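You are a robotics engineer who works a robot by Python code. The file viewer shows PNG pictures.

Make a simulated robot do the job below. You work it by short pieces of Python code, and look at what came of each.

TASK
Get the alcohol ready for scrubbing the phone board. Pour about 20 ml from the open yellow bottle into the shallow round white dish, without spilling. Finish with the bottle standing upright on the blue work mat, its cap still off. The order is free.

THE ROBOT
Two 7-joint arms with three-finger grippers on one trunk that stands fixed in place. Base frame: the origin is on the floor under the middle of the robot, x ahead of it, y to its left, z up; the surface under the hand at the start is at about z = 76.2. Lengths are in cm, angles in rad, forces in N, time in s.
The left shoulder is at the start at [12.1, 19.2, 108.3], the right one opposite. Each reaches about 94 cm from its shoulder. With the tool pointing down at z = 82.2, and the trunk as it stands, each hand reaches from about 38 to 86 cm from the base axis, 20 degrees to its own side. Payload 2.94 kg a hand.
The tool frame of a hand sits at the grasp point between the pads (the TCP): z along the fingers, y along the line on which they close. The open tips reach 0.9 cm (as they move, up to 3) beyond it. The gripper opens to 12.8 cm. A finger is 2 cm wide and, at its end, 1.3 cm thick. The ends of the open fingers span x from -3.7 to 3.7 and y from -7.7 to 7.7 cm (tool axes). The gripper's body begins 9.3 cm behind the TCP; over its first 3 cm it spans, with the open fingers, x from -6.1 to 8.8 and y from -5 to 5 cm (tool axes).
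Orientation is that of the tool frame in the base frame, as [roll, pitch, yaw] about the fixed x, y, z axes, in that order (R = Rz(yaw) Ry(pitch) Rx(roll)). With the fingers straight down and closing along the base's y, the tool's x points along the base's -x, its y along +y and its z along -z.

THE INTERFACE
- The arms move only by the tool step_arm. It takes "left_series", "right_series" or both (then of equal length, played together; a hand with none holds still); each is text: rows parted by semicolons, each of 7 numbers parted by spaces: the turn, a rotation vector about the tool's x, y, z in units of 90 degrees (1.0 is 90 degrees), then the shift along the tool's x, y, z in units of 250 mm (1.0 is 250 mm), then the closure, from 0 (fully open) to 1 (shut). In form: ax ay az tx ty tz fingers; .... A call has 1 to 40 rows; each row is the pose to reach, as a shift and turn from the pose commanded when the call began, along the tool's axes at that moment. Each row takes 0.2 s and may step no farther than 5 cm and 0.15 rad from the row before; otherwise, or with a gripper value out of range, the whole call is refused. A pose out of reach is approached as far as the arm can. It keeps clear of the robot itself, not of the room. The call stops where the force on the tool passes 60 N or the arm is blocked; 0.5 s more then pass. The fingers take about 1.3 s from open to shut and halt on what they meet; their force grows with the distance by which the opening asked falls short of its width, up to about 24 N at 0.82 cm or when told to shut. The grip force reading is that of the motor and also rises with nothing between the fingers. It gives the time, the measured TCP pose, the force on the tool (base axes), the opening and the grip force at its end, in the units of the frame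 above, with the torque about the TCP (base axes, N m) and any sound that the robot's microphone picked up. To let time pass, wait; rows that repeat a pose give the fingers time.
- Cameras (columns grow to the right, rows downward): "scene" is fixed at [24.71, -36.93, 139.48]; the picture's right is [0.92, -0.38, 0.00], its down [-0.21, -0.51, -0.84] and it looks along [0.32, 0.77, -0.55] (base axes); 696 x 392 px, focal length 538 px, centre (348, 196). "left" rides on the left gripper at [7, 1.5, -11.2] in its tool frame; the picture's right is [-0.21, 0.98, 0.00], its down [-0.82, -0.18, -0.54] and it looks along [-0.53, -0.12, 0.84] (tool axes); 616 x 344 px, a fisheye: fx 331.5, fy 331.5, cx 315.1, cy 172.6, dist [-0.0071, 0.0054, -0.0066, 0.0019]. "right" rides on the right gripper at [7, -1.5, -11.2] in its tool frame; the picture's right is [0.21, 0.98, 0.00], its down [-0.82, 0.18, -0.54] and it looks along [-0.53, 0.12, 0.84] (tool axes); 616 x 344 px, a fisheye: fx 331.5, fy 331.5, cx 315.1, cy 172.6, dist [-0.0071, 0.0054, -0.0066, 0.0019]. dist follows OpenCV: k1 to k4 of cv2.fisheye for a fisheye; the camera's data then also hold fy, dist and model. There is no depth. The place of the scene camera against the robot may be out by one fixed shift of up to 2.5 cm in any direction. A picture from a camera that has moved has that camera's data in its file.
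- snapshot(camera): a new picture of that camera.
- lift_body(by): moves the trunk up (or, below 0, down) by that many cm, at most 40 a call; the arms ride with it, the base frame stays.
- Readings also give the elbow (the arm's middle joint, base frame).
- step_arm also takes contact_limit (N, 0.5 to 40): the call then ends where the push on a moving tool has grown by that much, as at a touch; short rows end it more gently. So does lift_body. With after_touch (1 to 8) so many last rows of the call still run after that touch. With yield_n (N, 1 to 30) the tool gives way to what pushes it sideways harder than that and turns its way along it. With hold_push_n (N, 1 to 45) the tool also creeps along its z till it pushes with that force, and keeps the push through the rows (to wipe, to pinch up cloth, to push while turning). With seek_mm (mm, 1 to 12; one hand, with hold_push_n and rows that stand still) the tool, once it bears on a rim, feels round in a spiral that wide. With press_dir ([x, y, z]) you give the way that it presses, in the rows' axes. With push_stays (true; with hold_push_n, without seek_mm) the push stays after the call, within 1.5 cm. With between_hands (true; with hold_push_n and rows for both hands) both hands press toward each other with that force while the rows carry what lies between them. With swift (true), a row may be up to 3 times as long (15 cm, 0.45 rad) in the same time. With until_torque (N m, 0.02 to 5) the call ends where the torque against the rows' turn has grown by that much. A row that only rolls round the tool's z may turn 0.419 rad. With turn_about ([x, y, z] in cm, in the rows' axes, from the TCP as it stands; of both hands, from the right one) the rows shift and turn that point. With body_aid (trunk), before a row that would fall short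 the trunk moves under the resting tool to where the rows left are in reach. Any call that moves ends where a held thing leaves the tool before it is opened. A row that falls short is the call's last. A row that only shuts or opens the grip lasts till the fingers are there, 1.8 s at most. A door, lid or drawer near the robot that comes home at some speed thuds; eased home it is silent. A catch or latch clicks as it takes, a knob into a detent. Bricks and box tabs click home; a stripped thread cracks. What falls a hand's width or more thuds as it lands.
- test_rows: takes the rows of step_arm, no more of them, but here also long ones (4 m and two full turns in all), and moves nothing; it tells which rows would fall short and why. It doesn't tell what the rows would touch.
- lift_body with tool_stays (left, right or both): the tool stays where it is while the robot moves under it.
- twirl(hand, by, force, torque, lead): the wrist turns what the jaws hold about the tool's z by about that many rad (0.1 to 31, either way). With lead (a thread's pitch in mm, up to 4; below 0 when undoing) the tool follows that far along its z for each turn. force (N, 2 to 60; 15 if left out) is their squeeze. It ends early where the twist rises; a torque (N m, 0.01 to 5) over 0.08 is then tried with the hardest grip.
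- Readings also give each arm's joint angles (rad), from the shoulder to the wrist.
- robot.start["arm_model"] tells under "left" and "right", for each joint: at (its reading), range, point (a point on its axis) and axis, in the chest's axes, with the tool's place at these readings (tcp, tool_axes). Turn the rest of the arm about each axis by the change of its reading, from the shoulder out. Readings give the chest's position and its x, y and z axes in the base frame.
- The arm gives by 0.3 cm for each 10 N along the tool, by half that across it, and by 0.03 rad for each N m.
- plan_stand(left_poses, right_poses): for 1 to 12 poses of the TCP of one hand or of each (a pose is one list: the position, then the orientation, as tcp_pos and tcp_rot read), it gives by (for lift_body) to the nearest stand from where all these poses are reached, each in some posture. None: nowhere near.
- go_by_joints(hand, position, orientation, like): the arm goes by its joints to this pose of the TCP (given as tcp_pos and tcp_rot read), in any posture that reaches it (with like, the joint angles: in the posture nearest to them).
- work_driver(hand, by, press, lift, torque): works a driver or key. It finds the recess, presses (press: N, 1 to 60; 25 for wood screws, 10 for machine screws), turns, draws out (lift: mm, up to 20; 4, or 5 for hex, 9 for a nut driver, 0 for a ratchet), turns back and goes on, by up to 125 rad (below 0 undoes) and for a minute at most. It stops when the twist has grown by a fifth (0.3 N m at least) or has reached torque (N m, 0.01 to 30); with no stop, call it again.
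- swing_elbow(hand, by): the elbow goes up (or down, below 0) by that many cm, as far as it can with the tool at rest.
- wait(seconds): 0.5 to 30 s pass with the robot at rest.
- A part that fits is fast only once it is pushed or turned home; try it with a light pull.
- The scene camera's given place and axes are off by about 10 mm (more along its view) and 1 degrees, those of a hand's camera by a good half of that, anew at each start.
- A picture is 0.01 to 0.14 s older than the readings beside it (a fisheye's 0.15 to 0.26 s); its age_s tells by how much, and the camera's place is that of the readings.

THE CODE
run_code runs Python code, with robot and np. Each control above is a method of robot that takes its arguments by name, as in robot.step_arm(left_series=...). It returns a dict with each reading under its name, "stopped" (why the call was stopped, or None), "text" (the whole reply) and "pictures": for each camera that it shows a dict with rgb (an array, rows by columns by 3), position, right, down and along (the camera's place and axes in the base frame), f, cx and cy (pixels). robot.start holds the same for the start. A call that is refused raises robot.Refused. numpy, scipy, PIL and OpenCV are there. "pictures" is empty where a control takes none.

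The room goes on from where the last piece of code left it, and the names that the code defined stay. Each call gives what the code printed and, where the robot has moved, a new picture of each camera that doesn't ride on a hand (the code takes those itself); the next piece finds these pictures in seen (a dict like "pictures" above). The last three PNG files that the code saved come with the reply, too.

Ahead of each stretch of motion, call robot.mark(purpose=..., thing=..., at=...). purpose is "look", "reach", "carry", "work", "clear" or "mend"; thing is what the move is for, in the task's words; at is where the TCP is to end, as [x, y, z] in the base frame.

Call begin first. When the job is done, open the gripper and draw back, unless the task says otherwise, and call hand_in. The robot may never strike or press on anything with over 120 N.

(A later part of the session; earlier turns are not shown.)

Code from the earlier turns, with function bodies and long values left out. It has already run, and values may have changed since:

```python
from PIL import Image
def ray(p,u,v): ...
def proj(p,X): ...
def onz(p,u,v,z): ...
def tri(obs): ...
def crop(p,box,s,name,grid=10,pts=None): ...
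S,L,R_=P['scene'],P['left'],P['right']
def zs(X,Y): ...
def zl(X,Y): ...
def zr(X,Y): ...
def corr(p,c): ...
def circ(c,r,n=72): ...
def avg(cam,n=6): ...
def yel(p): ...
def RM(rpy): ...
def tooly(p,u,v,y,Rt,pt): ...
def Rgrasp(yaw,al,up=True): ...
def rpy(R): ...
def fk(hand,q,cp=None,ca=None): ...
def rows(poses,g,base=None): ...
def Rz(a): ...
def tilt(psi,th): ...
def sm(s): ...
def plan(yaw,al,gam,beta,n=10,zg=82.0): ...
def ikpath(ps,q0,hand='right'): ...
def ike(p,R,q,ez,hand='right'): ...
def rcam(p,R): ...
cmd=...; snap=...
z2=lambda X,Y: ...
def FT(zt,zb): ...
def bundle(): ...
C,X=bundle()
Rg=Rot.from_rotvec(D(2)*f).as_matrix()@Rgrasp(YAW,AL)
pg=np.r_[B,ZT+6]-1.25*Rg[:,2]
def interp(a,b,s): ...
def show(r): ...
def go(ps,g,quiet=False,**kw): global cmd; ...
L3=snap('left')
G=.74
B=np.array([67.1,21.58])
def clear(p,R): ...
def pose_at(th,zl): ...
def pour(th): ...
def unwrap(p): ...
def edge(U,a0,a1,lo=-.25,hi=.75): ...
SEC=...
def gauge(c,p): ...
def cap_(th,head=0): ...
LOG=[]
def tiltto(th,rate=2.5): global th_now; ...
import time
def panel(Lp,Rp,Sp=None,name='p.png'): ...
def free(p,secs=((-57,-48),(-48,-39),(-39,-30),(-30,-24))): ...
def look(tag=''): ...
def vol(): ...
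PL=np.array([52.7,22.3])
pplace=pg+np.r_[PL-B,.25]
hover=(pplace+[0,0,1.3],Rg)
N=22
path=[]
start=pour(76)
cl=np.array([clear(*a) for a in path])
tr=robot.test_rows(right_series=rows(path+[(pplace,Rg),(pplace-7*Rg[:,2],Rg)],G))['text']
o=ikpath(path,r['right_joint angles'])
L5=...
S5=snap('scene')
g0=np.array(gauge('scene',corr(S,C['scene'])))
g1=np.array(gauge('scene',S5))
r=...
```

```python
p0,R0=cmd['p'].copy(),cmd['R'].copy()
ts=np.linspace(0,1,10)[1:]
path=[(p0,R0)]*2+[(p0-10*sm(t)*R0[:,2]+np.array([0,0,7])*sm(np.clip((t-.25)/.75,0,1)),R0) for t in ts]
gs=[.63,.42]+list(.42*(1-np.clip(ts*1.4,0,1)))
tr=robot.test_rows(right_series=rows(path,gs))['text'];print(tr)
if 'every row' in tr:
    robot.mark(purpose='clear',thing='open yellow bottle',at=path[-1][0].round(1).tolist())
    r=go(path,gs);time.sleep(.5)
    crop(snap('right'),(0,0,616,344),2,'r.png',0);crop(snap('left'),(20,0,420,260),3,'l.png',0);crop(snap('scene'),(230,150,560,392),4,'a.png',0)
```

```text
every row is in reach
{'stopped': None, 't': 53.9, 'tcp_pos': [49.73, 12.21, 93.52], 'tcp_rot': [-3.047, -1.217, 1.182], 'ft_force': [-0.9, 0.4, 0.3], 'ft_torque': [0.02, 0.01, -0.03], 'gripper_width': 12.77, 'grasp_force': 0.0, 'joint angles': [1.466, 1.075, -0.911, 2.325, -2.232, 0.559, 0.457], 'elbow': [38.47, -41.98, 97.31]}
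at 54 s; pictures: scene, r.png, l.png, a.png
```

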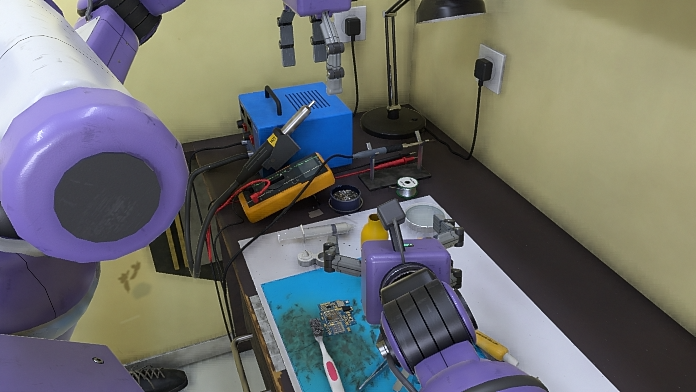

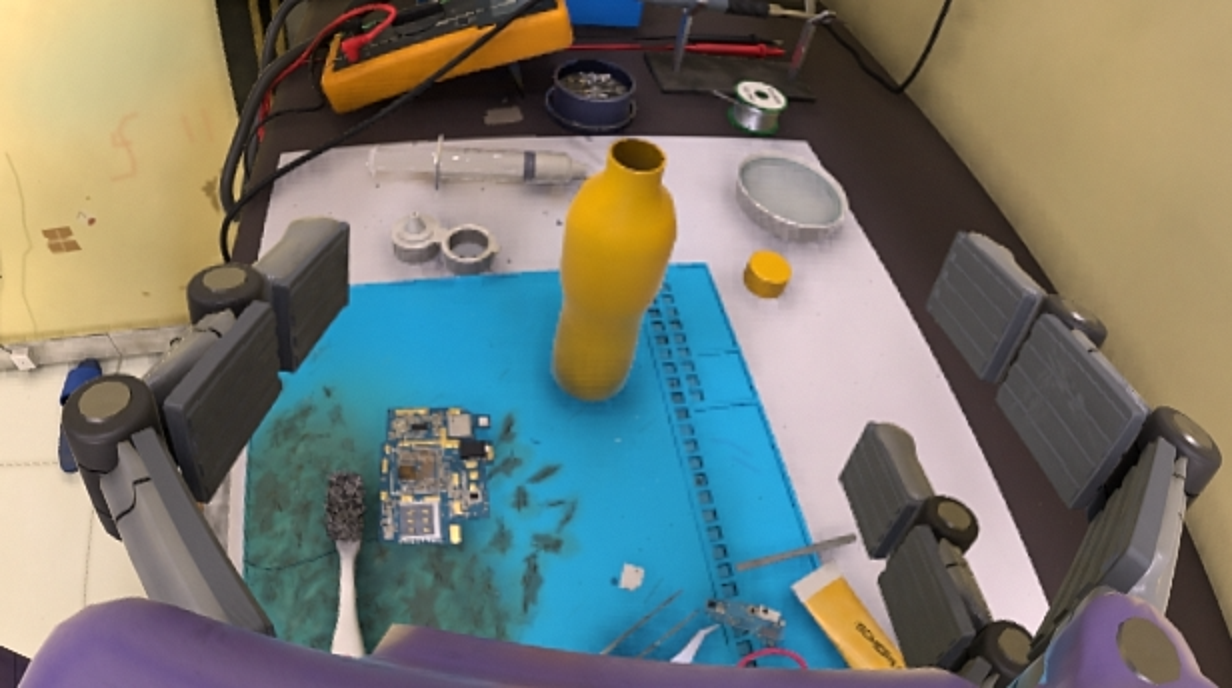

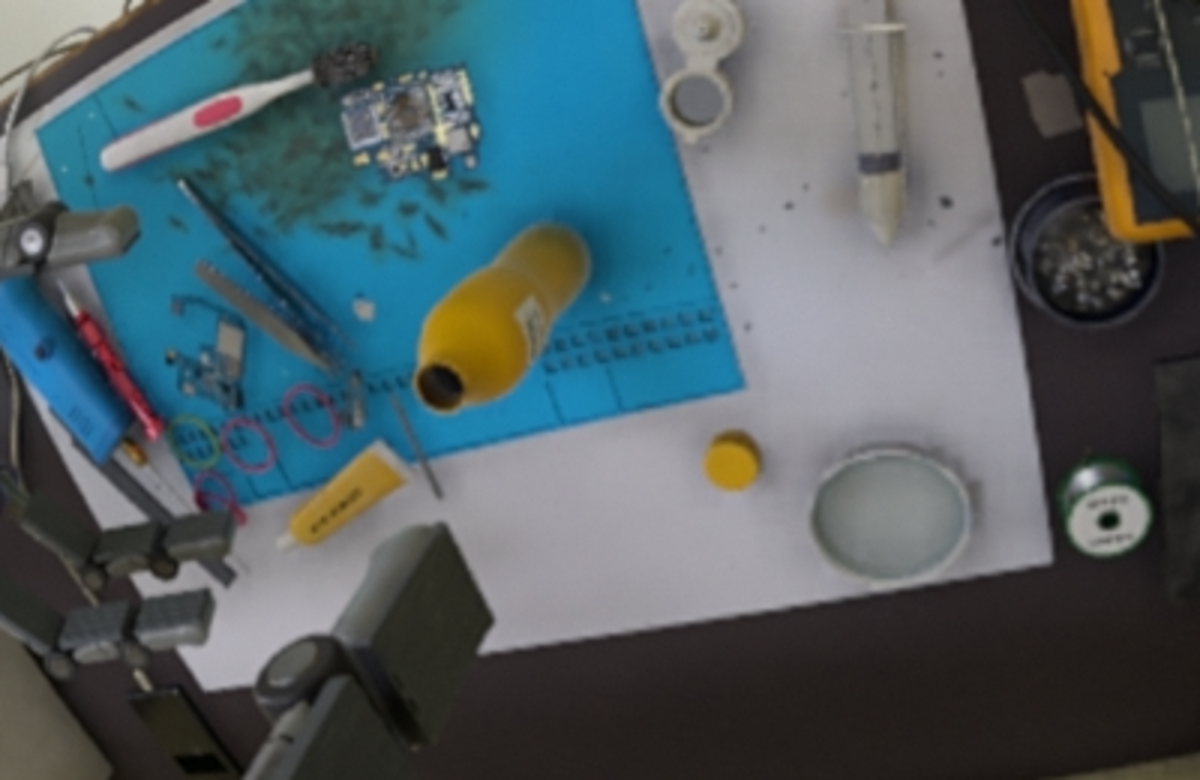

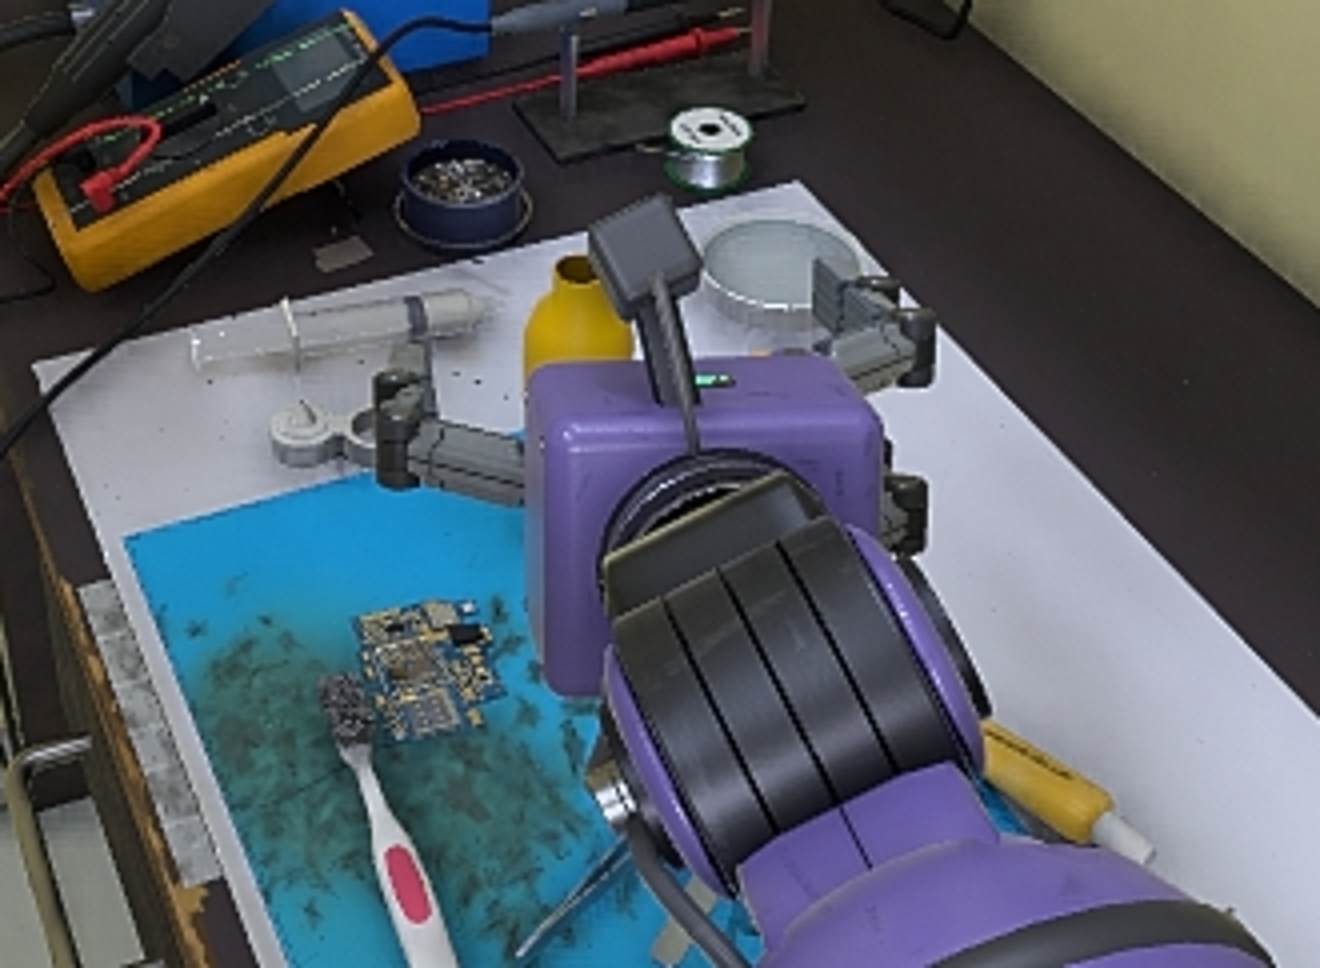

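Request:
hand_in()

```text
Handed in.
```

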